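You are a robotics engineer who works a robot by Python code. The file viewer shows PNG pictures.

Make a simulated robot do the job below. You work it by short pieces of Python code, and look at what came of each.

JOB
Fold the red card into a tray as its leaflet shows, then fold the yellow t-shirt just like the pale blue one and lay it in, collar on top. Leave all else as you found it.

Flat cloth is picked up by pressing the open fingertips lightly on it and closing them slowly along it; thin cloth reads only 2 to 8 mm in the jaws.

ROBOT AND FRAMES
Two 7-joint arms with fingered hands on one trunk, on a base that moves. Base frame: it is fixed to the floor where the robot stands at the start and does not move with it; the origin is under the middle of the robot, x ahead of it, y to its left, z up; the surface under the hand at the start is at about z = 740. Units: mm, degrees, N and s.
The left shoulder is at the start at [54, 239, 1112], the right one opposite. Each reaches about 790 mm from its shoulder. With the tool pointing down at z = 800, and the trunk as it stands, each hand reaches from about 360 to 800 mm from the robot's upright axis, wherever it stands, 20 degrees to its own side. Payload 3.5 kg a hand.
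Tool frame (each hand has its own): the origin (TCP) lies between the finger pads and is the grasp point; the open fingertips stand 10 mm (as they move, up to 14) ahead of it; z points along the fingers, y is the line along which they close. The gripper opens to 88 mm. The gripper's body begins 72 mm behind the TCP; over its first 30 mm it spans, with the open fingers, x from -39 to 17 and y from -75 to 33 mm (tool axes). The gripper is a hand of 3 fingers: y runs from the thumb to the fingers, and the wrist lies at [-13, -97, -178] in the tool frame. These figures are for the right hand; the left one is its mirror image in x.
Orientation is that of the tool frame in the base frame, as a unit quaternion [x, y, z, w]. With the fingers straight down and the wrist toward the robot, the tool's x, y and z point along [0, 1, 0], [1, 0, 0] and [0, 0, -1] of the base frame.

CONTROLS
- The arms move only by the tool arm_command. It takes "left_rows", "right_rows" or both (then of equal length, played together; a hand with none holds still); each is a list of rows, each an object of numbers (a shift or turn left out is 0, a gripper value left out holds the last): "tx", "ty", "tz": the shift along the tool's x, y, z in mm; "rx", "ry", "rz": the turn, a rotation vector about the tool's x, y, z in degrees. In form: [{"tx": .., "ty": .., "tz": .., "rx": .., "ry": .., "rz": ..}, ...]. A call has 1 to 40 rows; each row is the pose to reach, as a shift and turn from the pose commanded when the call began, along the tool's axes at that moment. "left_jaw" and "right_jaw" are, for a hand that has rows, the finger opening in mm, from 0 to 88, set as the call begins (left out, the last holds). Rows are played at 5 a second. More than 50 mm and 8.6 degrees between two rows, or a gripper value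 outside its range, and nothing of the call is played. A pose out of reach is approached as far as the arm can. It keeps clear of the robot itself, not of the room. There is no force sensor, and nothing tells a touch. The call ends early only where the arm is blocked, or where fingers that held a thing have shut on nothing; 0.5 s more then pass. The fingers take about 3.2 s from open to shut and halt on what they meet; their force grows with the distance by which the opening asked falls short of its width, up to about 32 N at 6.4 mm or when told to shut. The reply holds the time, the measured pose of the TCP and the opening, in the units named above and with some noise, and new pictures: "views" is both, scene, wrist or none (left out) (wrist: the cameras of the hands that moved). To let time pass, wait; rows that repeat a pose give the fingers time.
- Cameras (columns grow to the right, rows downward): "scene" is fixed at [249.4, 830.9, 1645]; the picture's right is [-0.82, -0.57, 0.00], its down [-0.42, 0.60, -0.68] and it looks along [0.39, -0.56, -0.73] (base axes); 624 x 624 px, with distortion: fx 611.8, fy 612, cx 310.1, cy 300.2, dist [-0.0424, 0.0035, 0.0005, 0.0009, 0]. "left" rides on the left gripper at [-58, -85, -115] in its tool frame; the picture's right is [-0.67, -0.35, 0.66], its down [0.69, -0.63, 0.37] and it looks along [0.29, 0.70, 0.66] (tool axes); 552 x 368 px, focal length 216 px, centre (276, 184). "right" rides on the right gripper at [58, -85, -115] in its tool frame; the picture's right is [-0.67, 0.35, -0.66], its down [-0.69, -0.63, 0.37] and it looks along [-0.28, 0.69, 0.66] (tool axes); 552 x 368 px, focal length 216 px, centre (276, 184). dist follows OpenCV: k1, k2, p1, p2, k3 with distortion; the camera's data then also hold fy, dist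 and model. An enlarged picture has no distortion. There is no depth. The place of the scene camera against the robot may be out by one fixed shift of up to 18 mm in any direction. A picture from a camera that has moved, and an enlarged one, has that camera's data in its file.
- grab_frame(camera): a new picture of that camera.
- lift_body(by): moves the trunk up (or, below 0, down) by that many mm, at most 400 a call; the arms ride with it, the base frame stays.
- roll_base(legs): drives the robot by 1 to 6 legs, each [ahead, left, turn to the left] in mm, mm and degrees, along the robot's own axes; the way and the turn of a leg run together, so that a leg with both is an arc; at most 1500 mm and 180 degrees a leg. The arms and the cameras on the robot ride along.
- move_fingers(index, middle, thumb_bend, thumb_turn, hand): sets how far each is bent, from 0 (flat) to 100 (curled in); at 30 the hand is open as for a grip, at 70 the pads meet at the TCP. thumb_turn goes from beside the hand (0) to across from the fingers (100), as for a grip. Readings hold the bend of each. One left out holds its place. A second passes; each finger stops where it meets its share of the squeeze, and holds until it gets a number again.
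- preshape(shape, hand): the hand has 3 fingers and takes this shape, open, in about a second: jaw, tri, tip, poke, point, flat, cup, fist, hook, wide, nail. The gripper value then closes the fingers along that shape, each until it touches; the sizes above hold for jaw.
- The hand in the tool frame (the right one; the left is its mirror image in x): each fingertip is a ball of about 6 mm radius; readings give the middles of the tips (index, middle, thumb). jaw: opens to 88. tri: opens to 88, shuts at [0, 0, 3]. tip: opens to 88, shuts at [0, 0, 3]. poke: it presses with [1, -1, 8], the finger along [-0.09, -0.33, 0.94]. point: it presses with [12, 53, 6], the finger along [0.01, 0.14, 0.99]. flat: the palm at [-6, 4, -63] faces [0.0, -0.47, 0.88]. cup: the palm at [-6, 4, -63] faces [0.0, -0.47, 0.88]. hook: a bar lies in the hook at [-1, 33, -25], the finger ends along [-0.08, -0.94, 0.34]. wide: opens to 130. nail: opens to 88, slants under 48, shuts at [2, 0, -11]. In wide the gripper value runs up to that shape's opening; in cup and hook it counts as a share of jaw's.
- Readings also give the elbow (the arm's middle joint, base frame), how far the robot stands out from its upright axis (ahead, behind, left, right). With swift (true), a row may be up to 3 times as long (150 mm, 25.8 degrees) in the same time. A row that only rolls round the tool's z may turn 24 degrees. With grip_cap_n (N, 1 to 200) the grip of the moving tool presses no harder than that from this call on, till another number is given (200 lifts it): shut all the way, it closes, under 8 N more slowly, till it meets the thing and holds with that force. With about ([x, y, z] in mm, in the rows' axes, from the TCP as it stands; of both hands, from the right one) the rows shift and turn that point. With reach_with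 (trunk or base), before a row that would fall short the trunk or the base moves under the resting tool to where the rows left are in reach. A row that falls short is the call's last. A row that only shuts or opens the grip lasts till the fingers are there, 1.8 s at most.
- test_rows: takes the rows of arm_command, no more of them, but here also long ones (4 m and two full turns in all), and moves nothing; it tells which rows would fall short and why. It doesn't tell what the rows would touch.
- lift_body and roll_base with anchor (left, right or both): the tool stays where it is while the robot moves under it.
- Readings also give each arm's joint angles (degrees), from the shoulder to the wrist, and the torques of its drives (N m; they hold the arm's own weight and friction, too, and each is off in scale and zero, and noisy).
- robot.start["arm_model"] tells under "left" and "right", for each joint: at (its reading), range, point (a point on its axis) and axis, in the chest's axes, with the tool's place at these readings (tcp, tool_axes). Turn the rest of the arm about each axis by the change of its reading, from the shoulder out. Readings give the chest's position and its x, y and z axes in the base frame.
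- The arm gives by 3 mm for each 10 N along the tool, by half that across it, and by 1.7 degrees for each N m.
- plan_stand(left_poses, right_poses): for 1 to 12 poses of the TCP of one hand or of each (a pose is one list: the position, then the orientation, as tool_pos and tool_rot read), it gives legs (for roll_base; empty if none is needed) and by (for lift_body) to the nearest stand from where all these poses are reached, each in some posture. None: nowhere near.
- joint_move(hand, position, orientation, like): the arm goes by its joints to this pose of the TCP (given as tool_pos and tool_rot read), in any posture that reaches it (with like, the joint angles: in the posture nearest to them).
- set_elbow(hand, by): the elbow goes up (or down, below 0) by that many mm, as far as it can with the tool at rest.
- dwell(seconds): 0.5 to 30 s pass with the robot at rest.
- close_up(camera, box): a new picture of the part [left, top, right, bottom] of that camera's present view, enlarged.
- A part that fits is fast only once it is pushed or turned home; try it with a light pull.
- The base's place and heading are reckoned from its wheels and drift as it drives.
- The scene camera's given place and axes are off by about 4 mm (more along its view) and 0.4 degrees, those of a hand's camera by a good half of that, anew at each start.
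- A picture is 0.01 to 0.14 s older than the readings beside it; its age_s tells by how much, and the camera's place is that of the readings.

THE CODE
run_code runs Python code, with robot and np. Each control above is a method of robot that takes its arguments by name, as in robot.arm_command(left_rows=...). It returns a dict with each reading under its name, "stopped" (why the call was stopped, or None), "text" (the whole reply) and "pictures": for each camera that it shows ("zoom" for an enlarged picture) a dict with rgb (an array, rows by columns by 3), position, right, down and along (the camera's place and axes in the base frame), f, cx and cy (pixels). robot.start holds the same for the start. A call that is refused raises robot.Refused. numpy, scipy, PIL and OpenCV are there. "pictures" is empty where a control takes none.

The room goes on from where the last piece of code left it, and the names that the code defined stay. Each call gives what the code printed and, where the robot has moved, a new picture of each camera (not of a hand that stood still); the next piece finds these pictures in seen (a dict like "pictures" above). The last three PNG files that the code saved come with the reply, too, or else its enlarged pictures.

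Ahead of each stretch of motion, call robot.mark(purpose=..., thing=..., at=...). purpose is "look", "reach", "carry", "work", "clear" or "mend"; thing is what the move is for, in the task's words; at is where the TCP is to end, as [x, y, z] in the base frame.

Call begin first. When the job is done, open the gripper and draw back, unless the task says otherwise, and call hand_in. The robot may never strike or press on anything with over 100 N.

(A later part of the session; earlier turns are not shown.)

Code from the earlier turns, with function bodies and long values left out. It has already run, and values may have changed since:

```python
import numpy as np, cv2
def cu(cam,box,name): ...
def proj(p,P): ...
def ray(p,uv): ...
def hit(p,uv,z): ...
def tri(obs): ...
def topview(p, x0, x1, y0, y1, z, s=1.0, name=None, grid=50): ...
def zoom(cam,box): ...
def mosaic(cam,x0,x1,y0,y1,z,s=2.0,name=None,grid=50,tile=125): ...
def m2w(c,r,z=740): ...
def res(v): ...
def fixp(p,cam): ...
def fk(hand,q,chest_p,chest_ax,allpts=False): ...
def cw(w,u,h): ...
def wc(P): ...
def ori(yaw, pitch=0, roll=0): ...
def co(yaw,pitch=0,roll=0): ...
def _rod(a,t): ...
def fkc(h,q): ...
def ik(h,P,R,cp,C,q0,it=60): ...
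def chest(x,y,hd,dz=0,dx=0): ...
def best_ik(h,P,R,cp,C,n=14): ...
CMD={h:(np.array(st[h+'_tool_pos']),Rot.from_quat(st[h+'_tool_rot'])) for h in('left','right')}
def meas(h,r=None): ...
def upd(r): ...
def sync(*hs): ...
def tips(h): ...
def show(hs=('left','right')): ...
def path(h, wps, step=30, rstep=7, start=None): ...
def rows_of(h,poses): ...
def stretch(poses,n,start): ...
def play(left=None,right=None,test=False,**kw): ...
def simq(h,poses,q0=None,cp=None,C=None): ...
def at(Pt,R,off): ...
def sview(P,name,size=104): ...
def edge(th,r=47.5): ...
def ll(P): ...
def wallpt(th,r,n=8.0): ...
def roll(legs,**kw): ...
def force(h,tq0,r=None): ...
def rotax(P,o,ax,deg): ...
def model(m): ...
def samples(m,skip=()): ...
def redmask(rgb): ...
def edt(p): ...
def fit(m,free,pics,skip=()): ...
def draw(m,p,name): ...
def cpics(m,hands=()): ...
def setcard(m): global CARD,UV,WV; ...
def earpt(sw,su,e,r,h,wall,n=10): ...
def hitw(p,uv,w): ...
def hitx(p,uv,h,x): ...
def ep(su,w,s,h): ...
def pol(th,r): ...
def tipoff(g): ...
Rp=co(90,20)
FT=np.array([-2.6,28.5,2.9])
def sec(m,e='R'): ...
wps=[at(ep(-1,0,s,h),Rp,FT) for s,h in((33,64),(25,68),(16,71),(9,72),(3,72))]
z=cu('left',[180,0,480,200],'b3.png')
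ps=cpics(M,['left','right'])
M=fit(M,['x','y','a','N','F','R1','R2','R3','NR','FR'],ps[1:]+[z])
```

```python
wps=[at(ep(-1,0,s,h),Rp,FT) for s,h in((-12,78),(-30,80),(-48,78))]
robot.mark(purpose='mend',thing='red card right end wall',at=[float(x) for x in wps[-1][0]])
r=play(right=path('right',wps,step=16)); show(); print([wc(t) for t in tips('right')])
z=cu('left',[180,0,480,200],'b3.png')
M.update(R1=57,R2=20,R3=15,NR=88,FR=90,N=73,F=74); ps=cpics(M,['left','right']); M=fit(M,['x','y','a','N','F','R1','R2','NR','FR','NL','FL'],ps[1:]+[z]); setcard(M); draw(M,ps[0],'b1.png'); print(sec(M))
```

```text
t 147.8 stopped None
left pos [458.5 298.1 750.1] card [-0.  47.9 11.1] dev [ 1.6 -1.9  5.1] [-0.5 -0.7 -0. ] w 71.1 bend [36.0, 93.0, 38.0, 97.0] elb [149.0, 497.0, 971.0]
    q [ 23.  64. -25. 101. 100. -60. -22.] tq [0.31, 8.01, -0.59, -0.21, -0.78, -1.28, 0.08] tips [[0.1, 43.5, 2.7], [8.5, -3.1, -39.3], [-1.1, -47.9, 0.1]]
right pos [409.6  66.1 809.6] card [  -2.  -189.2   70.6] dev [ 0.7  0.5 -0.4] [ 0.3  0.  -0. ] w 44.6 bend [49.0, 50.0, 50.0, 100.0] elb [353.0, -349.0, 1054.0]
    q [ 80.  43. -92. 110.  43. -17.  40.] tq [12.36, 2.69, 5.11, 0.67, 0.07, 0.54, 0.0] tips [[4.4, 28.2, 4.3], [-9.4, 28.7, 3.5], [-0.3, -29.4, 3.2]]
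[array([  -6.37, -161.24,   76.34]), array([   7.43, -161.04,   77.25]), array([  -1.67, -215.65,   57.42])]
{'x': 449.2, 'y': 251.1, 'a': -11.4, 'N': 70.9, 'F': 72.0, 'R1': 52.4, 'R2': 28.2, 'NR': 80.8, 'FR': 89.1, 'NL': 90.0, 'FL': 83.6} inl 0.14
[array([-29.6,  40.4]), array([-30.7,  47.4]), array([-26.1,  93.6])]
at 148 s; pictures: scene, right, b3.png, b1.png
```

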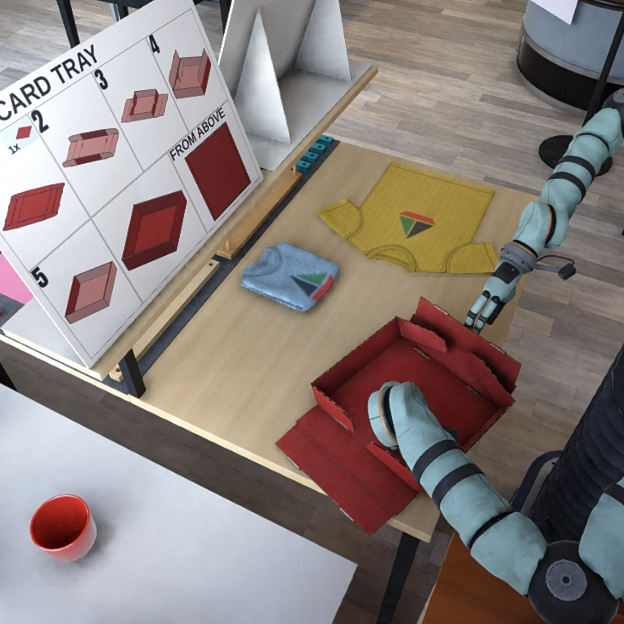

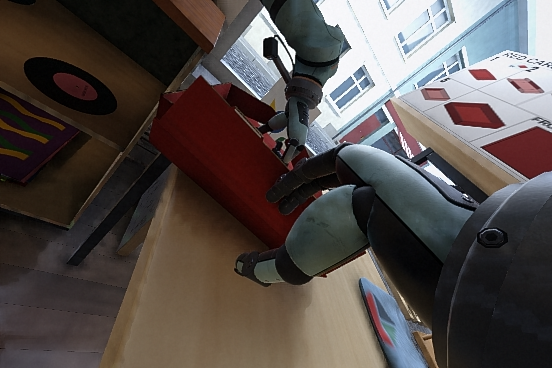

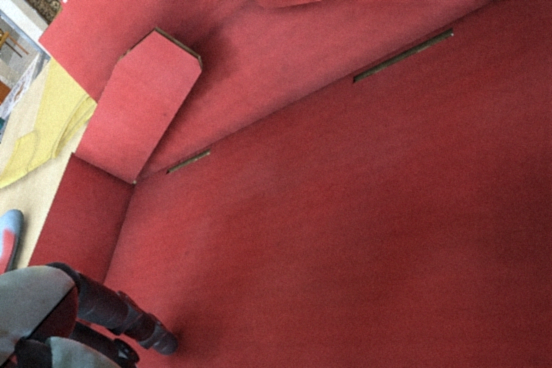

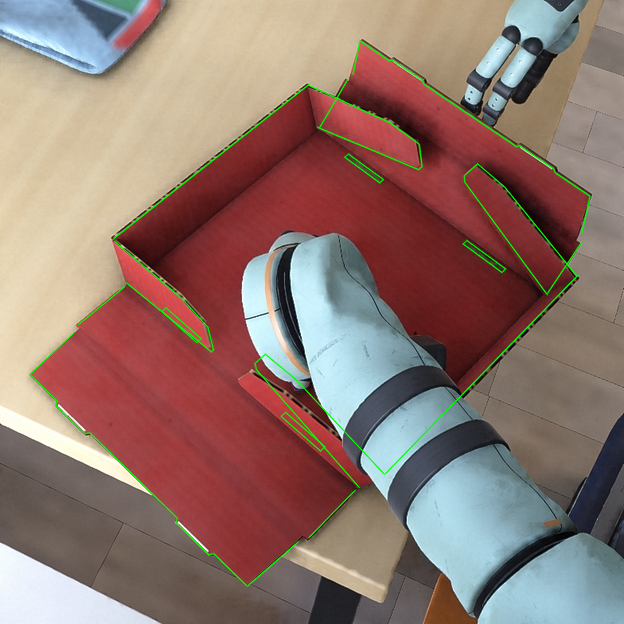

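```python
Rf=co(35,0)
wps=[at(cw(25,-160,112),co(80,12),FT),at(cw(100,-105,112),co(55,3),FT),at(cw(150,-55,80),Rf,FT),at(cw(150,-50,38),Rf,FT)+(16,),at(cw(135,-50,36),Rf,FT)+(8,),at(cw(125,-50,36),Rf,FT)+(5,)]
pr=path('right',wps,step=35,rstep=8); t=play(right=pr,test=True)
if 'every row is in reach' in t['text']:
    robot.mark(purpose='mend',thing='red card far long wall',at=[float(x) for x in wps[-1][0]])
    r=play(right=pr); show(); print([wc(t) for t in tips('right')])
    M.update(F=89,NL=82); ps=cpics(M,['left','right']); M=fit(M,['x','y','a','N','F','NR','FR','NL','FL'],ps[1:]); setcard(M); draw(M,ps[0],'b1.png')
```

```text
every row is in reach
right fingertips at the last pose, as now bent (base frame): [[559.0, 185.0, 774.0], [564.0, 172.0, 775.0], [509.0, 157.0, 775.0]]
t 154.4 stopped None
left pos [458.6 298.4 750.1] card [-0.1 48.3 11.1] dev [ 1.7 -1.6  5.1] [-0.5 -0.7 -0. ] w 71.0 bend [36.0, 93.0, 38.0, 97.0] elb [150.0, 497.0, 972.0]
    q [ 23.  64. -25. 102. 100. -61. -21.] tq [0.18, 7.75, -0.4, -0.72, -0.76, -1.3, 0.0] tips [[0.1, 43.5, 2.7], [8.5, -3.1, -39.3], [-1.1, -47.9, 0.1]]
right pos [535.1 169.3 778.7] card [100.4 -63.2  39.7] dev [0.4 1.  0.8] [ 0.1 -0.1 -0. ] w 44.9 bend [49.0, 50.0, 50.0, 100.0] elb [359.0, -138.0, 1053.0]
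    q [ 92.   4. -90.  61.  66. -62.  88.] tq [13.71, 2.6, 4.61, 0.21, -0.05, 0.09, -0.03] tips [[4.4, 28.2, 4.3], [-9.4, 28.7, 3.5], [-0.3, -29.4, 3.2]]
[array([120.97, -43.41,  35.45]), array([129.29, -54.43,  36.24]), array([ 76.46, -80.27,  36.45])]
{'x': 448.8, 'y': 250.9, 'a': -11.5, 'N': 71.4, 'F': 88.2, 'NR': 80.5, 'FR': 88.8, 'NL': 82.5, 'FL': 83.6} inl 0.14
at 155 s; pictures: scene, right, b1.png
```

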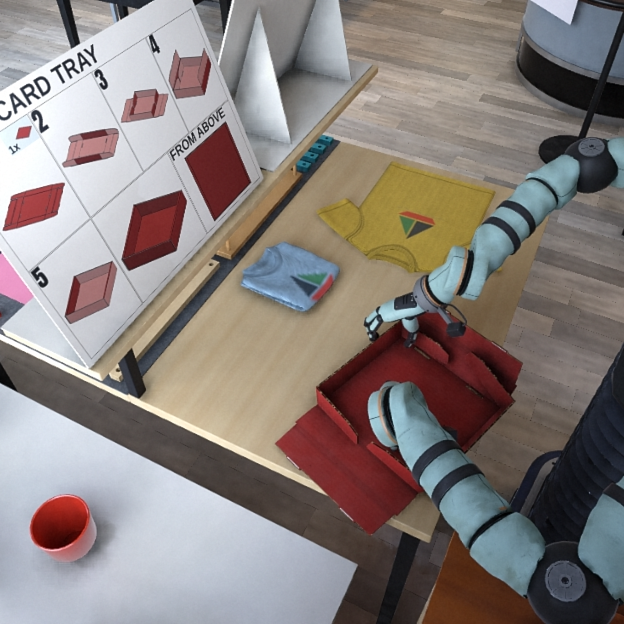

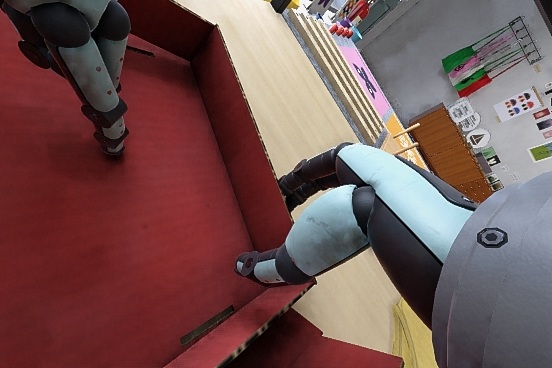

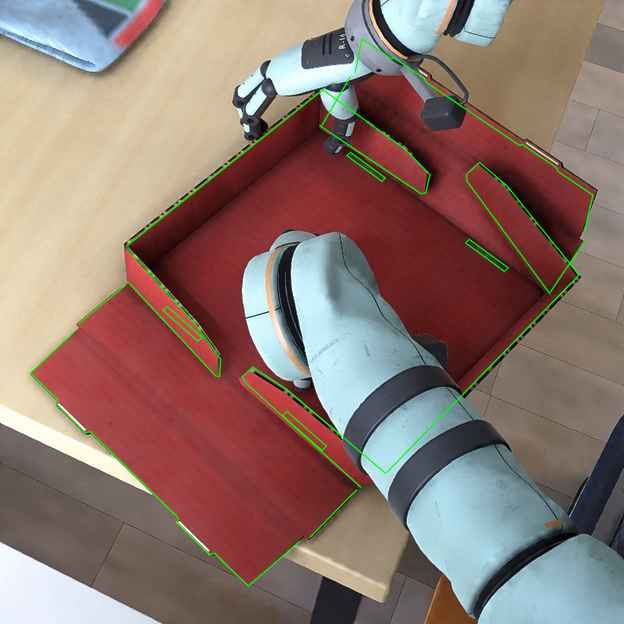

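```python
r=play(right=path('right',[at(cw(121.5,-50,36),Rf,FT)]))
wps=[at(cw(136,-50,38),Rf,FT)+(10,),at(cw(140,-55,80),Rf,FT),at(cw(100,-105,114),co(55,3),FT),at(cw(25,-160,114),co(80,12),FT),at(ep(-1,0,-52,98),Rp,FT),at(ep(-1,0,-48,80),Rp,FT)]
pr=path('right',wps,step=35,rstep=8)
Rl=co(-22,-14.6); FJ=np.array([2.3,49.3,3.0])
pl=[CMD['left']]*3+path('left',[(cw(-4,49,25),co(-45),8),(cw(-25,45,70),co(-38,-5),20),at(cw(-53,18,62),Rl,FJ)+(12,)])
for q,err,mg,el in simq('left',pl+path('left',[at(cw(-48,18,6),Rl,FJ)],start=pl[-1]))[::3]: print(q.round(),round(err),round(mg),el.round())
robot.mark(purpose='reach',thing='red card near long wall',at=[float(x) for x in at(cw(-48,18,6),Rl,FJ)[0]])
r=play(right=pr,left=pl)
r=upd(robot.preshape(shape='jaw',hand='left')); show(); print([wc(t) for t in tips('left')])
M.update(F=84); ps=cpics(M,['left','right']); M=fit(M,['x','y','a','N','F','NR','FR','NL','FL','R1','R2'],ps[1:]); setcard(M); draw(M,ps[0],'b1.png')
```

```text
[ 23.  63. -25. 100. 101. -61. -22.] 0 44 [151. 494. 970.]
[ 23.  64. -25. 101. 101. -61. -21.] 0 43 [151. 496. 973.]
[ 23.  69. -25. 107. 100. -62. -12.] 0 37 [148. 507. 995.]
[ 23.  76. -25. 117.  95. -64.   7.] 0 27 [ 142.  521. 1031.]
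[ 20.  81. -25. 124.  90. -66.  22.] 0 20 [ 130.  529. 1052.]
[ 18.  85. -25. 131.  86. -69.  37.] 0 13 [ 121.  534. 1071.]
t 162.4 stopped None
left pos [360.1 302.4 815. ] card [-97.2  32.8  76. ] dev [ 0.1 -0.7 -1.3] [ 0.  -0.3 -0.1] w 83.5 bend [30.0, 36.0, 33.0, 97.0] elb [121.0, 535.0, 1073.0]
    q [ 18.  85. -25. 132.  85. -68.  38.] tq [4.34, 8.63, 4.38, 1.54, 0.07, 0.26, 0.09] tips [[-5.0, 50.2, 1.5], [9.7, 43.1, 4.7], [-0.5, -49.6, 0.9]]
right pos [408.8  66.7 811.3] card [  -2.5 -188.5   72.3] dev [ 0.3  1.3 -0.7] [ 0.1 -0.2 -0.3] w 44.5 bend [50.0, 50.0, 50.0, 100.0] elb [351.0, -351.0, 1051.0]
    q [ 80.  43. -91. 110.  43. -18.  41.] tq [11.78, 3.0, 5.4, 1.19, -0.03, 0.45, 0.04] tips [[5.5, 27.8, 2.9], [-9.4, 28.7, 3.5], [-0.3, -29.4, 3.2]]
[array([-54.34,  10.04,  62.06]), array([-55.91,  26.55,  60.76]), array([-142.1 ,   50.45,   87.45])]
{'x': 447.6, 'y': 252.9, 'a': -11.4, 'N': 71.7, 'F': 85.7, 'NR': 82.2, 'FR': 89.2, 'NL': 80.8, 'FL': 83.3, 'R1': 52.6, 'R2': 23.5} inl 0.15
at 162 s; pictures: scene, right, left, b1.png
```

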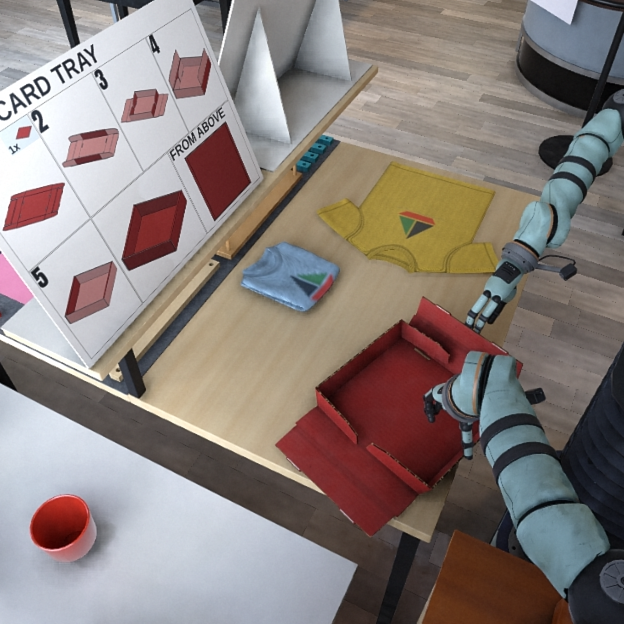

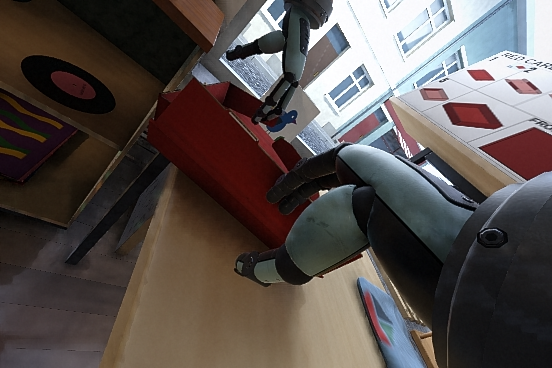

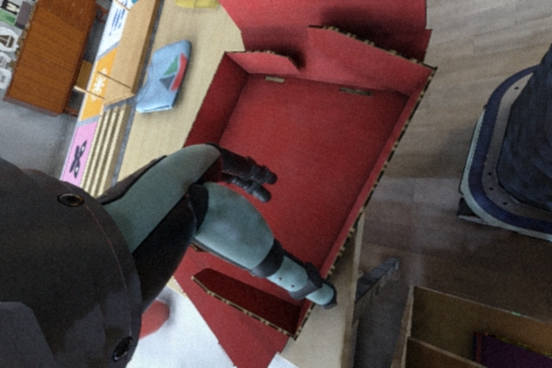

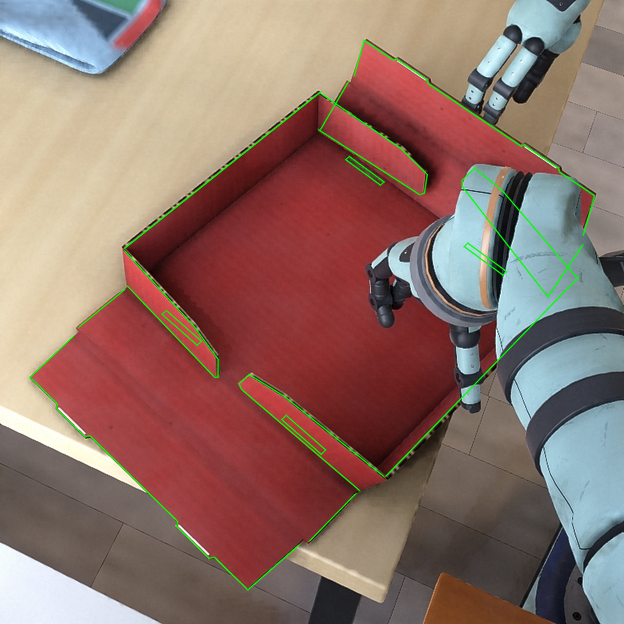

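```python
Rl=co(-22,-18); FJ=np.array([2.3,49.8,2.6])
pl=path('left',[at(cw(-55,18,30),Rl,FJ)+(16,),at(cw(-53,18,13),Rl,FJ)+(8,),at(cw(-52,18,5.5),Rl,FJ)+(2.6,)])
robot.mark(purpose='work',thing='red card near long wall',at=[float(x) for x in pl[-1][0]])
r=play(left=pl); show(['left']); print([wc(t) for t in tips('left')])
r=upd(robot.move_fingers(thumb_bend=48,hand='left')); show(['left']); print([wc(t) for t in tips('left')])
M.update(N=88); ps=cpics(M,['left','right']); M=fit(M,['x','y','a','N','F','NR','FR','NL','FL','R1','R2'],ps[1:]); setcard(M); draw(M,ps[0],'b1.png'); draw(M,ps[-2],'b2.png')
```

```text
t 164.5 stopped None
left pos [360.7 302.6 766.1] card [-95.   31.6  27.1] dev [ 0.6 -1.9  3.7] [-0.3 -1.3 -0. ] w 84.9 bend [30.0, 33.0, 30.0, 97.0] elb [125.0, 526.0, 1027.0]
    q [ 18.  77. -30. 127.  79. -71.  36.] tq [-0.12, 8.04, 0.98, 0.27, 0.05, -0.44, 0.02] tips [[-5.0, 50.2, 1.5], [9.1, 46.6, 3.0], [0.1, -52.0, 1.0]]
[array([-52.71,   9.14,  11.15]), array([-51.01,  23.67,  10.85]), array([-141.44,   50.35,   41.14])]
t 165.4 stopped None
left pos [360.6 303.  766. ] card [-95.2  31.9  27. ] dev [ 0.5 -1.5  3.6] [-0.3 -1.3 -0. ] w 78.0 bend [30.0, 32.0, 39.0, 98.0] elb [125.0, 526.0, 1027.0]
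    q [ 18.  77. -30. 127.  79. -71.  36.] tq [0.43, 7.29, 1.06, 0.63, 0.07, -0.14, 0.07] tips [[-5.0, 50.2, 1.5], [9.3, 48.0, 2.7], [0.8, -43.1, 2.1]]
[array([-52.88,   9.52,  11.05]), array([-49.79,  23.69,  10.64]), array([-133.74,   48.31,   37.43])]
{'x': 447.4, 'y': 252.7, 'a': -11.5, 'N': 81.0, 'F': 85.3, 'NR': 69.4, 'FR': 89.4, 'NL': 82.7, 'FL': 84.7, 'R1': 50.4, 'R2': 26.3} inl 0.15
at 165 s; pictures: scene, left, b1.png, b2.png
```

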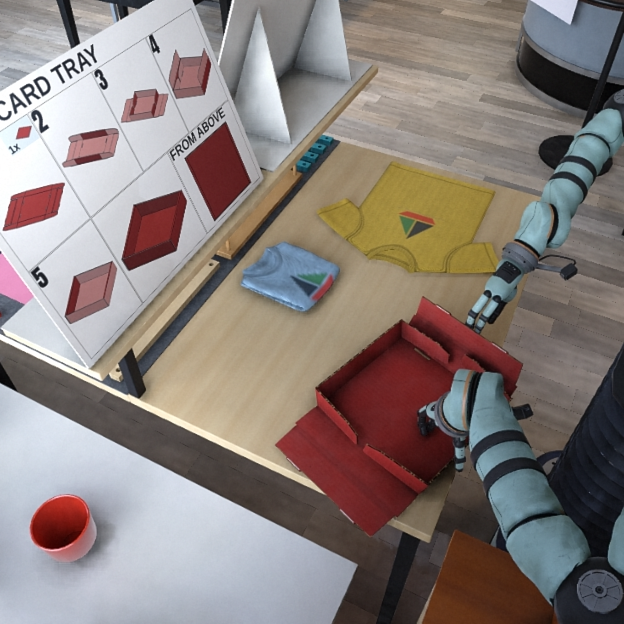

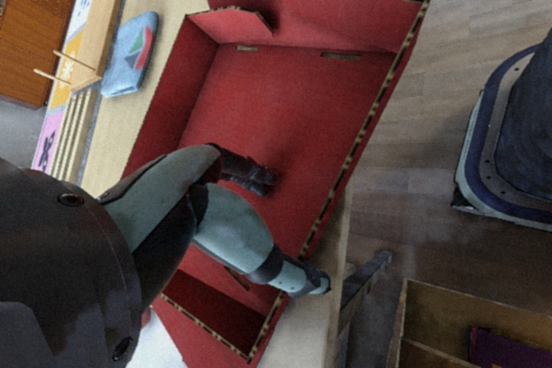

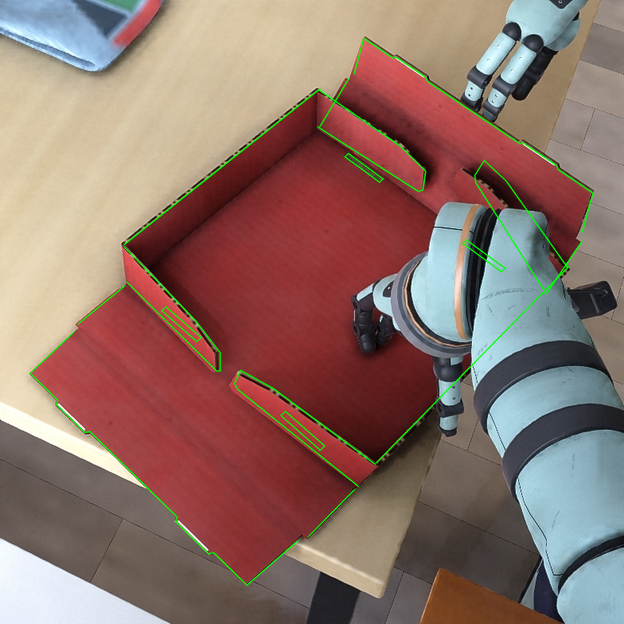

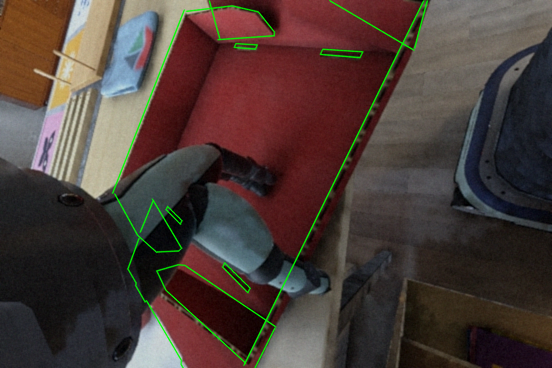

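```python
r=upd(robot.move_fingers(thumb_bend=52,hand='left')); show(['left']); print([wc(t) for t in tips('left')]); print(r['text'][-300:])
M.update(N=86,NR=84); ps=cpics(M,['left','right']); M=fit(M,['x','y','a','N','F','NL','FL'],ps[1:]); setcard(M); draw(M,ps[4],'b1.png'); draw(M,ps[-2],'b2.png')
z=cu('left',[230,220,380,320],'b3.png')
```

```text
t 166.5 stopped None
left pos [359.6 303.8 765.9] card [-96.2  32.6  26.9] dev [-0.5 -0.7  3.5] [-0.3 -1.3 -0.2] w 54.6 bend [30.0, 30.0, 55.0, 97.0] elb [124.0, 526.0, 1027.0]
    q [ 18.  77. -30. 127.  79. -71.  36.] tq [2.18, 6.01, 1.11, 0.25, 0.12, -0.02, 0.08] tips [[-5.0, 50.2, 1.5], [9.5, 49.8, 1.5], [-4.6, -19.7, 2.6]]
[array([-53.9 ,  10.15,  10.99]), array([-48.79,  23.72,  11.23]), array([-116.11,   35.74,   30.03])]
, 0.48, -0.02]
right_elbow: [352.0, -351.0, 1051.0]
trunk travel left (down, up): [-192.0, 263.0]
robot x, y, heading: [-9.2, -3.1, -0.0]
stands out: [450.0, 230.0, 600.0, 420.0]
chest position: [20.0, 0.8, 1112.2]
chest axes: [[0.983, 0.0, -0.1836], [-0.0001, 1.0, -0.0006], [0.1836, 0.0007, 0.983]]
{'x': 448.5, 'y': 252.0, 'a': -11.5, 'N': 95.0, 'F': 85.2, 'NL': 83.5, 'FL': 84.7} inl 0.15
at 167 s; pictures: scene, left, b1.png, b2.png, b3.png
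```

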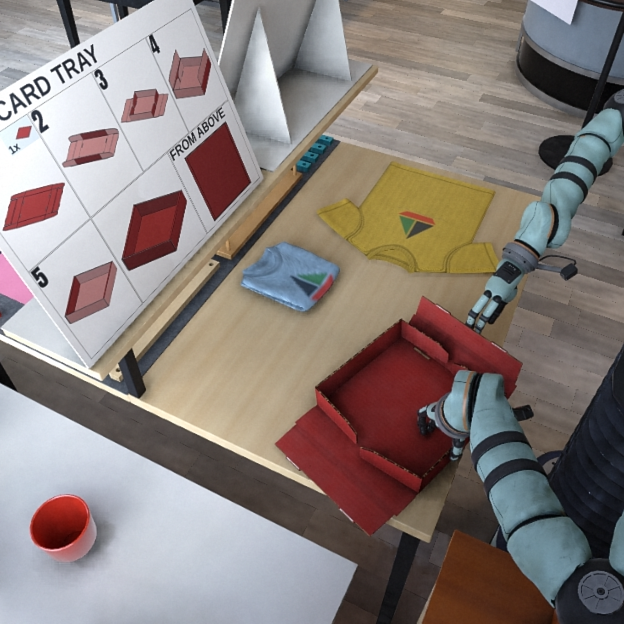

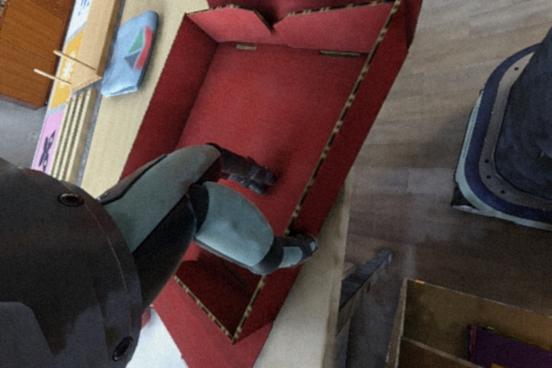

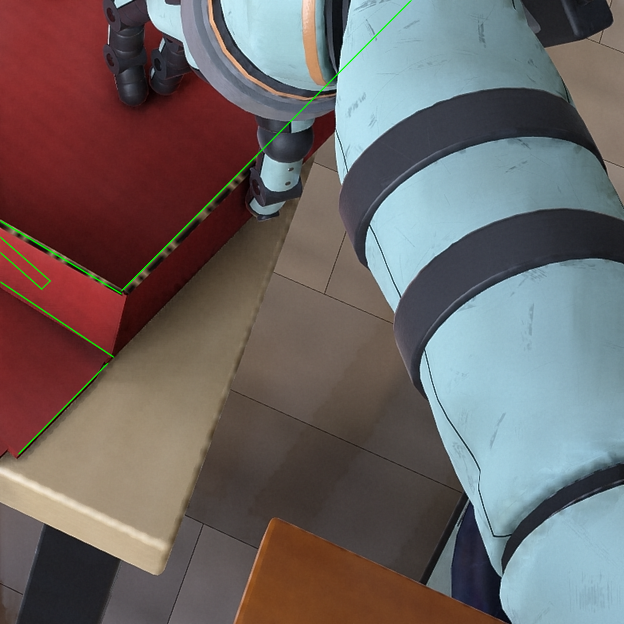

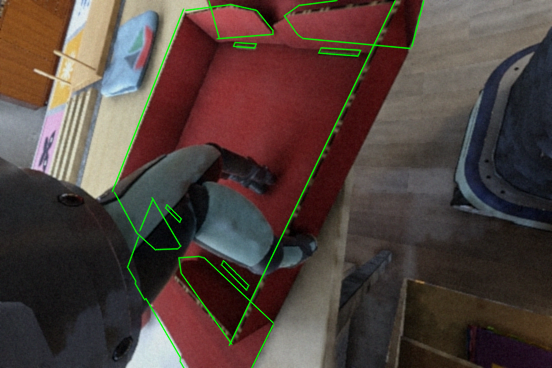

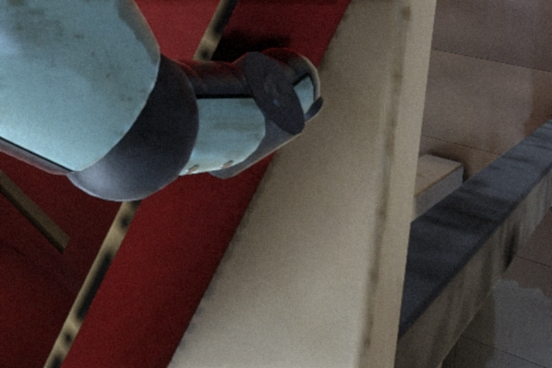

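```python
r=upd(robot.move_fingers(thumb_bend=48,hand='left')); show(['left']); print([wc(t) for t in tips('left')])
M.update(N=90); ps=cpics(M,['left','right']); M=fit(M,['x','y','a','N','F','NL','FL'],ps[1:]); setcard(M)
wps=[at(ep(-1,0,s,h),Rp,FT) for s,h in((-35,84),(-22,87),(-10,88),(1,87),(10,85),(18,81))]
robot.mark(purpose='work',thing='red card right end wall',at=[float(x) for x in wps[-1][0]])
r=play(right=path('right',wps,step=14)); show(); print([wc(t) for t in tips('right')])
print(force('right',[11.98,1.82,6.34,1.02,-0.08,0.54,0.04]))
z=cu('left',[170,0,440,180],'b3.png')
M.update(R1=90,R2=28,R3=22,NR=91,FR=91); ps=cpics(M,['left','right']); M=fit(M,['x','y','a','N','F','R1','R2','NR','FR'],ps[1:]+[z]); setcard(M); draw(M,ps[3],'b1.png'); print(sec(M))
```

```text
t 167.8 stopped None
left pos [360.6 303.2 765.2] card [-96.3  32.6  26.2] dev [ 0.5 -1.3  2.8] [-0.3 -1.1 -0.1] w 57.9 bend [30.0, 31.0, 55.0, 97.0] elb [125.0, 526.0, 1027.0]
    q [ 18.  77. -30. 127.  79. -71.  36.] tq [1.16, 7.81, 1.35, 0.81, 0.2, -0.18, 0.04] tips [[-5.0, 50.2, 1.5], [8.5, 49.1, 1.9], [-6.0, -22.3, 2.1]]
[array([-54.04,  10.25,  10.12]), array([-50.07,  23.2 ,  10.14]), array([-118.92,   35.28,   30.65])]
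{'x': 448.3, 'y': 251.9, 'a': -11.4, 'N': 90.3, 'F': 85.2, 'NL': 82.6, 'FL': 82.9} inl 0.15
t 169.8 stopped None
left pos [360.8 303.  765.1] card [-95.9  32.8  26.1] dev [ 0.7 -1.5  2.7] [-0.3 -1.1 -0.1] w 61.6 bend [30.0, 32.0, 51.0, 97.0] elb [125.0, 526.0, 1027.0]
    q [ 18.  77. -30. 127.  79. -71.  36.] tq [0.92, 7.14, 1.18, 0.61, 0.32, -0.45, 0.08] tips [[-5.0, 50.2, 1.5], [8.5, 49.1, 1.9], [-4.1, -27.0, 2.1]]
right pos [421.2 131.2 813.8] card [  -2.8 -123.7   74.8] dev [-0.1  0.1  0.8] [ 0.3 -0.2 -0.3] w 44.1 bend [51.0, 50.0, 50.0, 100.0] elb [369.0, -290.0, 1046.0]
    q [ 84.  32. -90. 100.  46. -20.  42.] tq [11.66, 1.71, 5.28, 1.05, -0.05, 0.29, 0.04] tips [[5.6, 27.2, 3.4], [-9.4, 28.7, 3.5], [-0.3, -29.4, 3.2]]
[array([ -8.23, -96.98,  81.03]), array([  6.78, -95.61,  81.49]), array([  -2.57, -150.17,   61.61])]
[0.44 0.33 1.49]
{'x': 448.1, 'y': 252.2, 'a': -11.6, 'N': 90.5, 'F': 85.0, 'R1': 88.5, 'R2': 29.6, 'NR': 94.7, 'FR': 91.8} inl 0.14
[array([-1.3, 50.5]), array([ 2. , 56.7]), array([37.7, 86.5])]
at 170 s; pictures: scene, right, left, b3.png, b1.png
```

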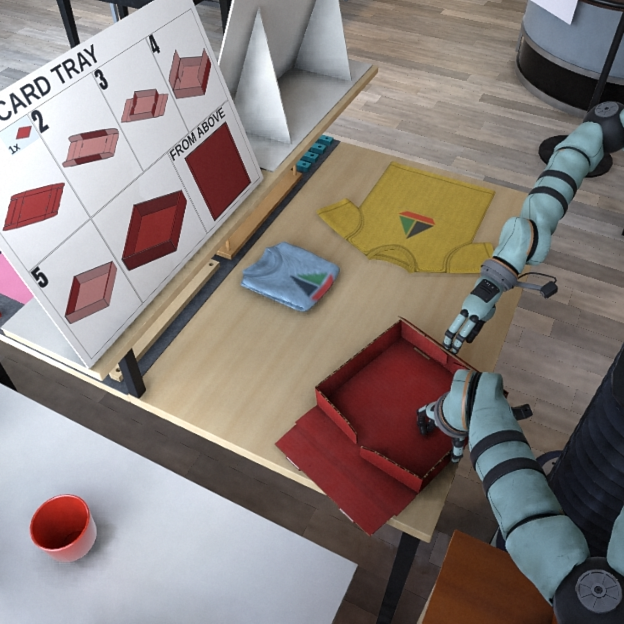

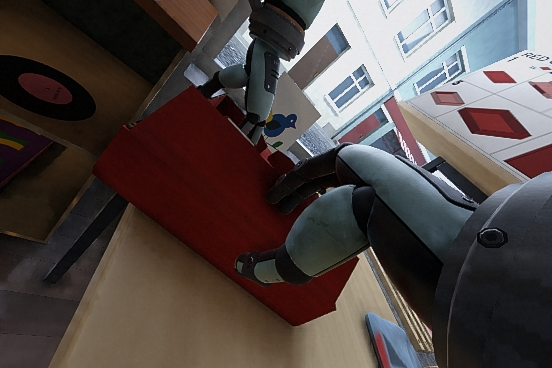

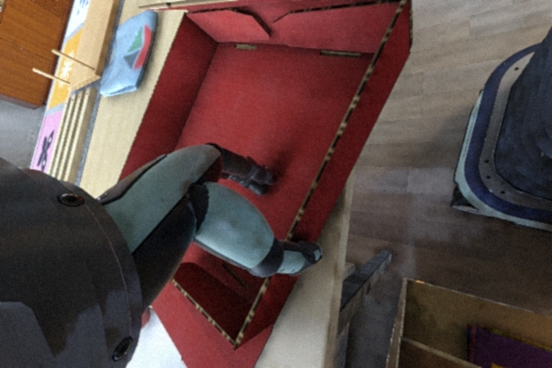

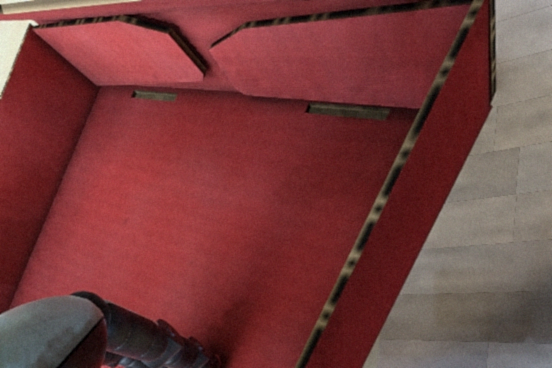

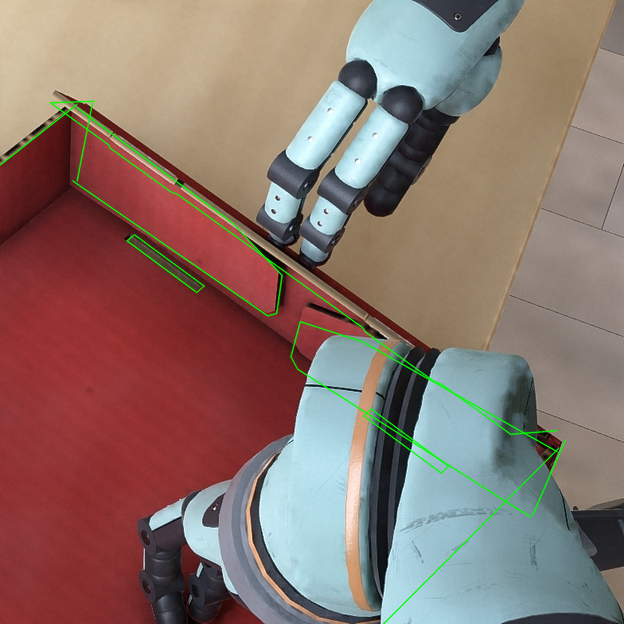

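```python
wps=[at(ep(-1,0,s,h),Rp,FT) for s,h in((26,76),(33,69),(38,61),(41,53),(42,47))]
robot.mark(purpose='work',thing='red card right inner wall',at=[float(x) for x in wps[-1][0]])
r=play(right=path('right',wps,step=12),left=path('left',[(CMD['left'][0]+[0,0,-1.2],None)])); show(); print([wc(t) for t in tips('right')])
print(force('right',[11.98,1.82,6.34,1.02,-0.08,0.54,0.04]))
z=cu('left',[170,0,440,180],'b3.png')
M.update(R1=92,R2=55,R3=45,NR=92,FR=92); ps=cpics(M,['left','right']); M=fit(M,['x','y','a','N','F','R1','R2','R3'],ps[1:]+[z]); setcard(M); draw(M,ps[3],'b1.png'); draw(M,ps[-1],'b2.png'); print(sec(M))
```

```text
t 171.3 stopped None
left pos [361.3 302.6 764.9] card [-95.2  31.9  25.9] dev [ 1.2 -1.9  3.7] [-0.4 -1.3 -0. ] w 62.1 bend [30.0, 32.0, 50.0, 97.0] elb [125.0, 525.0, 1026.0]
    q [ 18.  77. -30. 126.  79. -71.  36.] tq [-0.01, 7.8, 1.13, 0.82, 0.3, -0.43, 0.03] tips [[-5.0, 50.2, 1.5], [9.2, 47.8, 2.4], [-3.6, -28.2, 2.7]]
right pos [425.5 155.9 780.9] card [ -2.7 -98.9  41.9] dev [-0.   1.   1.9] [ 0.4 -0.3 -0.3] w 45.2 bend [49.0, 49.0, 50.0, 100.0] elb [366.0, -261.0, 1021.0]
    q [ 81.  25. -91.  92.  44. -18.  40.] tq [10.74, 1.35, 3.92, 0.78, 0.1, 0.08, 0.06] tips [[5.2, 29.1, 4.0], [-8.8, 28.8, 2.0], [-0.3, -29.4, 3.2]]
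[array([ -7.88, -70.18,  48.28]), array([  6.12, -71.17,  50.1 ]), array([  -2.36, -125.29,   28.65])]
[ 0.56 -0.64  4.71]
{'x': 446.7, 'y': 251.1, 'a': -12.0, 'N': 90.9, 'F': 86.9, 'R1': 97.7, 'R2': 60.5, 'R3': 33.6} inl 0.14
[array([ 6.5, 50.1]), array([13. , 52.7]), array([58.5, 43.1])]
at 171 s; pictures: scene, right, b3.png, b1.png, b2.png
```

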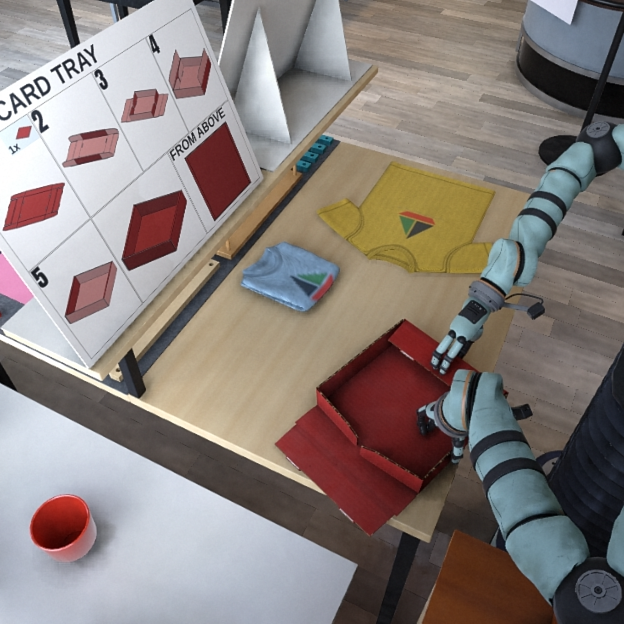

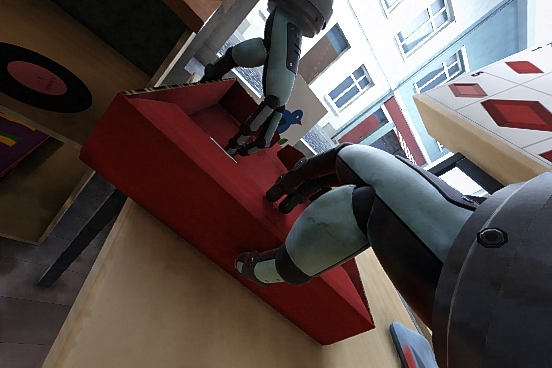

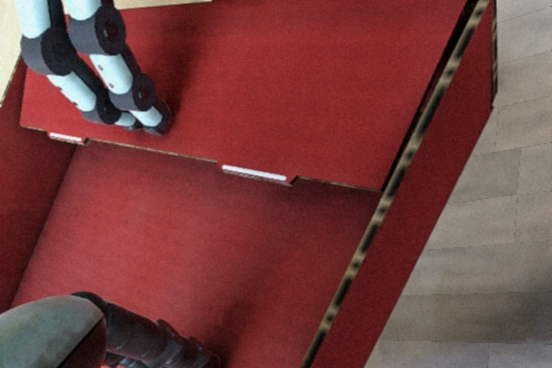

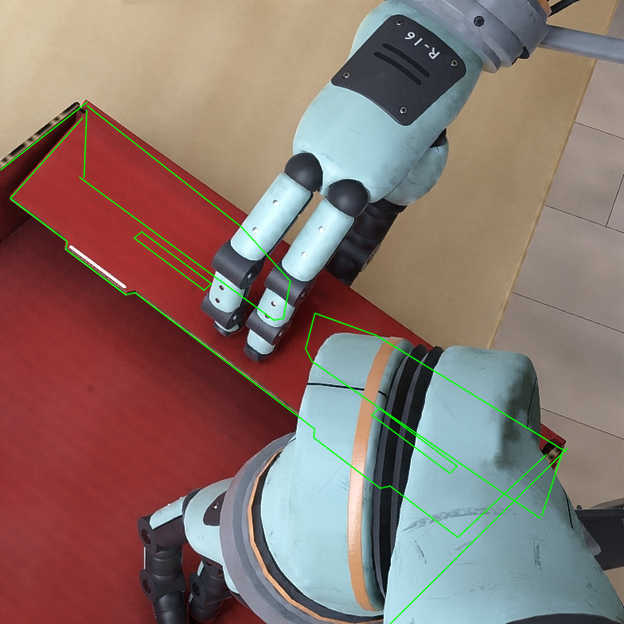

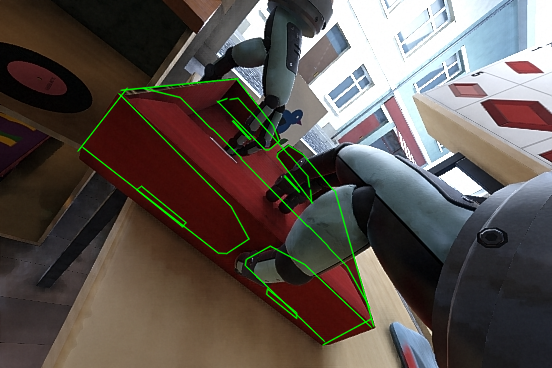

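```python
Z3=np.array([-2,0,3.0])
robot.mark(purpose='work',thing='red card right inner wall',at=[float(x) for x in ep(-1,0,3.5,24)])
r=play(right=path('right',[at(ep(-1,0,15,31),co(90,6),Z3)],step=4,rstep=5),right_jaw=36)
r=play(right=path('right',[at(ep(-1,0,9,23),co(90,0),Z3)],step=4,rstep=3),right_jaw=24); show(); print([wc(t) for t in tips('right')])
z=cu('left',[170,0,440,180],'b3.png')
M.update(R1=90,R2=80,R3=70); ps=cpics(M,['left','right']); M=fit(M,['x','y','a','N','F','R1','R2','R3'],ps[1:]+[z]); setcard(M); draw(M,z,'b2.png'); print(sec(M))
z2=sview(ep(-1,30,10,30),'b1.png',130)
```

```text
t 173.3 stopped None
left pos [361.1 303.  764.7] card [-94.5  33.1  25.7] dev [ 1.  -1.5  3.5] [-0.4 -1.4 -0.2] w 62.1 bend [30.0, 32.0, 50.0, 97.0] elb [125.0, 525.0, 1026.0]
    q [ 18.  77. -30. 126.  79. -71.  36.] tq [0.7, 7.07, 0.33, 0.24, 0.26, -0.67, 0.06] tips [[-5.0, 50.2, 1.5], [9.5, 48.3, 1.5], [-3.6, -28.2, 2.7]]
right pos [424.  150.6 767.1] card [  -1.4 -103.    28.1] dev [1.  1.9 2.1] [ 0.4 -0.2 -0.2] w 36.7 bend [54.0, 52.0, 55.0, 100.0] elb [377.0, -172.0, 1124.0]
    q [ 105.   14. -113.   85.   77.  -17.   37.] tq [11.4, 3.61, 1.28, -1.07, 0.1, -0.56, -0.06] tips [[4.7, 24.6, 3.3], [-8.9, 25.9, 3.0], [0.3, -19.8, 1.2]]
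[array([ -5.96, -78.33,  25.  ]), array([  7.64, -77.08,  25.32]), array([  -1.73, -122.76,   26.74])]
{'x': 447.3, 'y': 250.2, 'a': -11.7, 'N': 91.5, 'F': 88.5, 'R1': 96.0, 'R2': 74.6, 'R3': 54.7} inl 0.12
[array([ 5.1, 50.2]), array([12. , 51.4]), array([44.7, 18.3])]
at 175 s; pictures: scene, right, b3.png, b2.png, b1.png
```

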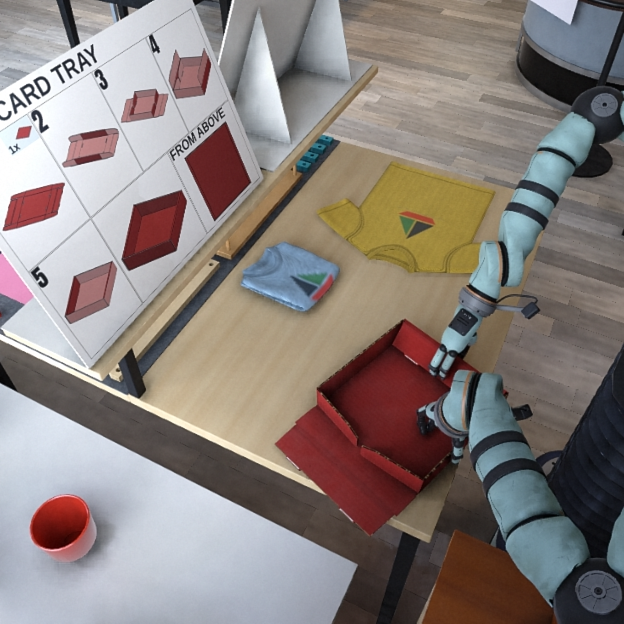

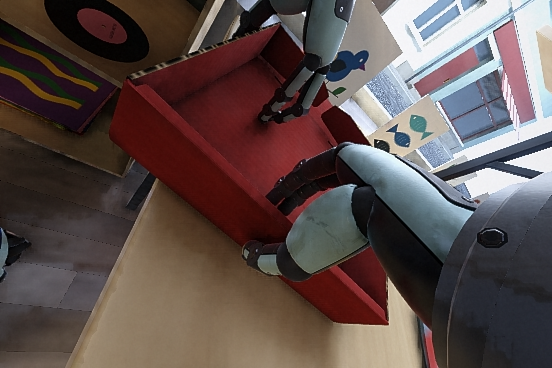

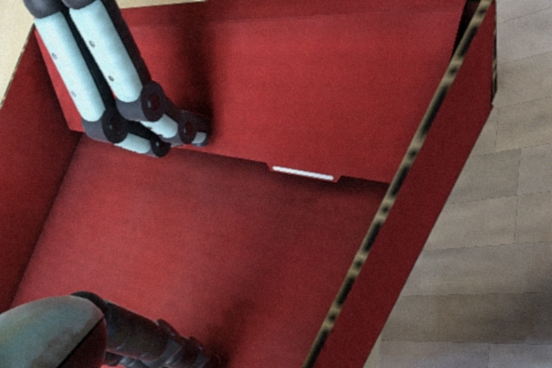

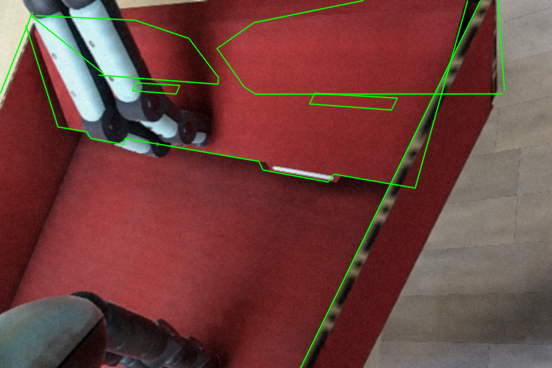

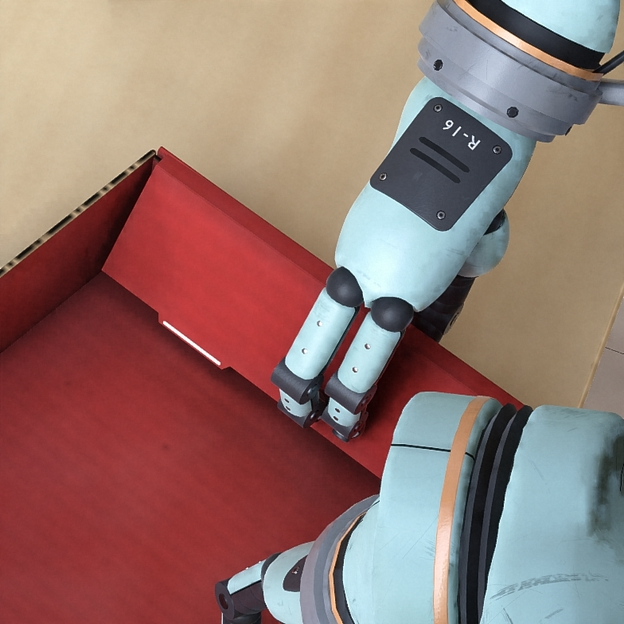

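```python
r=play(right=path('right',[at(ep(-1,0,6,22),co(90,0),Z3)],step=1.0),right_jaw=14); show(); print([wc(t) for t in tips('right')])
z=cu('left',[170,0,440,180],'b3.png')
M.update(R1=90,R2=80,R3=75); ps=cpics(M,['left','right']); M=fit(M,['x','y','a','N','F','R1','R2','R3'],ps[1:]+[z]); setcard(M); draw(M,z,'b2.png'); print(sec(M))
z2=sview(ep(-1,30,10,30),'b1.png',130)
```

```text
t 178.0 stopped None
left pos [361.1 303.  764.8] card [-95.1  34.2  25.8] dev [ 1.  -1.5  3.6] [-0.4 -1.2 -0.2] w 62.1 bend [30.0, 32.0, 50.0, 97.0] elb [125.0, 525.0, 1026.0]
    q [ 18.  77. -30. 126.  79. -71.  36.] tq [0.67, 7.65, 0.58, 0.41, 0.27, -0.66, 0.07] tips [[-5.0, 50.2, 1.5], [9.5, 48.3, 1.5], [-3.6, -28.2, 2.7]]
right pos [424.1 146.8 765.7] card [  -1.8 -106.    26.7] dev [0.6 1.9 1.7] [ 0.4 -0.2 -0. ] w 36.9 bend [53.0, 52.0, 55.0, 100.0] elb [378.0, -174.0, 1124.0]
    q [ 105.   14. -113.   85.   77.  -16.   36.] tq [11.38, 4.93, 1.38, -1.53, -0.03, -0.61, -0.1] tips [[5.5, 24.6, 3.8], [-8.9, 25.9, 3.0], [0.3, -19.8, 1.2]]
[array([ -7.25, -81.36,  23.09]), array([  7.15, -80.07,  23.92]), array([  -2.06, -125.78,   25.34])]
{'x': 447.1, 'y': 250.3, 'a': -11.8, 'N': 91.8, 'F': 88.3, 'R1': 98.3, 'R2': 56.6, 'R3': 77.6} inl 0.13
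[array([ 7., 50.]), array([13.3, 53. ]), array([41.6, 16.1])]
at 179 s; pictures: scene, right, b3.png, b2.png, b1.png
```

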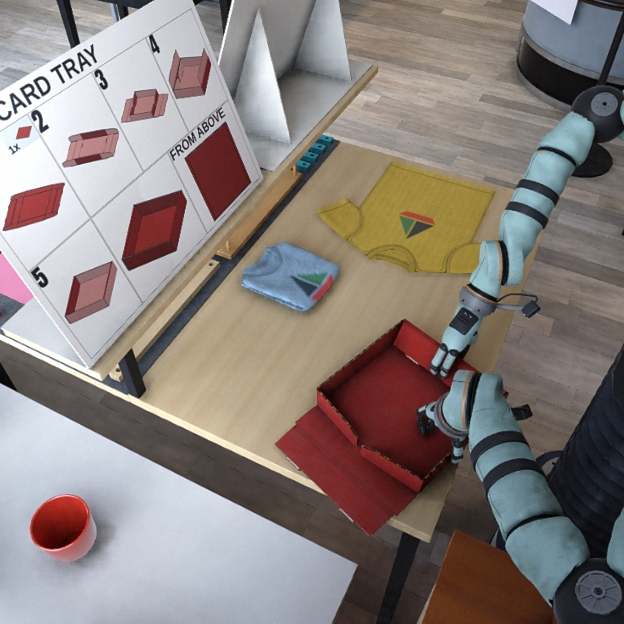

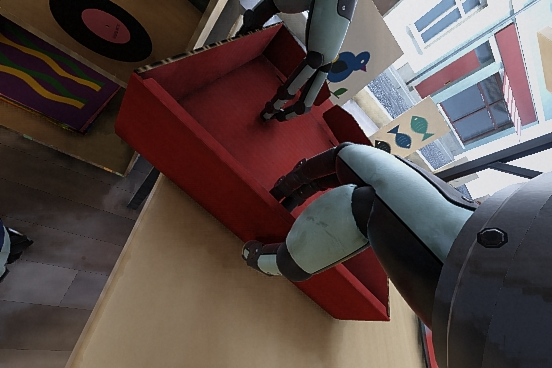

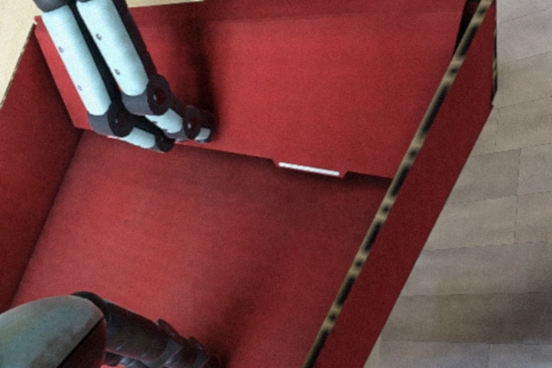

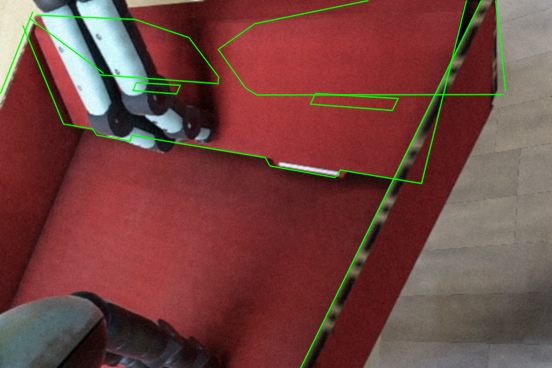

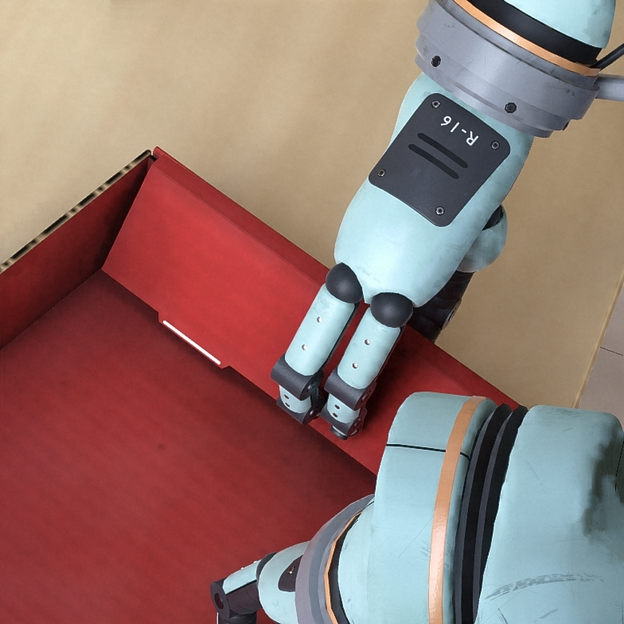

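```python
r=upd(robot.move_fingers(index=70,middle=70,hand='right')); show(); print([wc(t) for t in tips('right')]); print(r['text'][-200:])
z=cu('left',[170,0,440,180],'b3.png')
z2=sview(ep(-1,30,10,30),'b1.png',130)
```

```text
t 182.3 stopped None
left pos [361.2 303.  764.7] card [-94.9  34.1  25.7] dev [ 1.1 -1.5  3.5] [-0.6 -1.4 -0.2] w 62.1 bend [30.0, 32.0, 50.0, 97.0] elb [125.0, 525.0, 1026.0]
    q [ 18.  77. -30. 126.  79. -71.  36.] tq [0.69, 7.35, 0.48, 0.12, 0.11, -0.79, 0.04] tips [[-5.0, 50.2, 1.5], [8.0, 48.6, 1.2], [-3.6, -28.2, 2.7]]
right pos [424.4 147.4 764.9] card [  -1.2 -105.4   25.9] dev [0.9 2.5 0.9] [ 0.3 -0.1 -0. ] w 23.4 bend [58.0, 58.0, 55.0, 100.0] elb [378.0, -174.0, 1124.0]
    q [ 105.   14. -113.   85.   77.  -16.   36.] tq [12.06, 5.72, 1.29, -0.7, 0.04, -0.76, -0.07] tips [[6.5, 17.8, 5.0], [-9.7, 18.5, 4.6], [0.3, -19.8, 1.2]]
[array([ -7.75, -87.53,  21.  ]), array([  8.45, -86.81,  21.43]), array([  -1.5 , -125.14,   24.58])]
x, y, heading: [-9.2, -3.1, -0.0]
stands out: [480.0, 230.0, 600.0, 300.0]
chest position: [20.8, 2.0, 1113.0]
chest axes: [[0.983, -0.0002, -0.1835], [-0.0001, 1.0, -0.0018], [0.1835, 0.0017, 0.983]]
at 182 s; pictures: scene, right, b3.png, b1.png
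```

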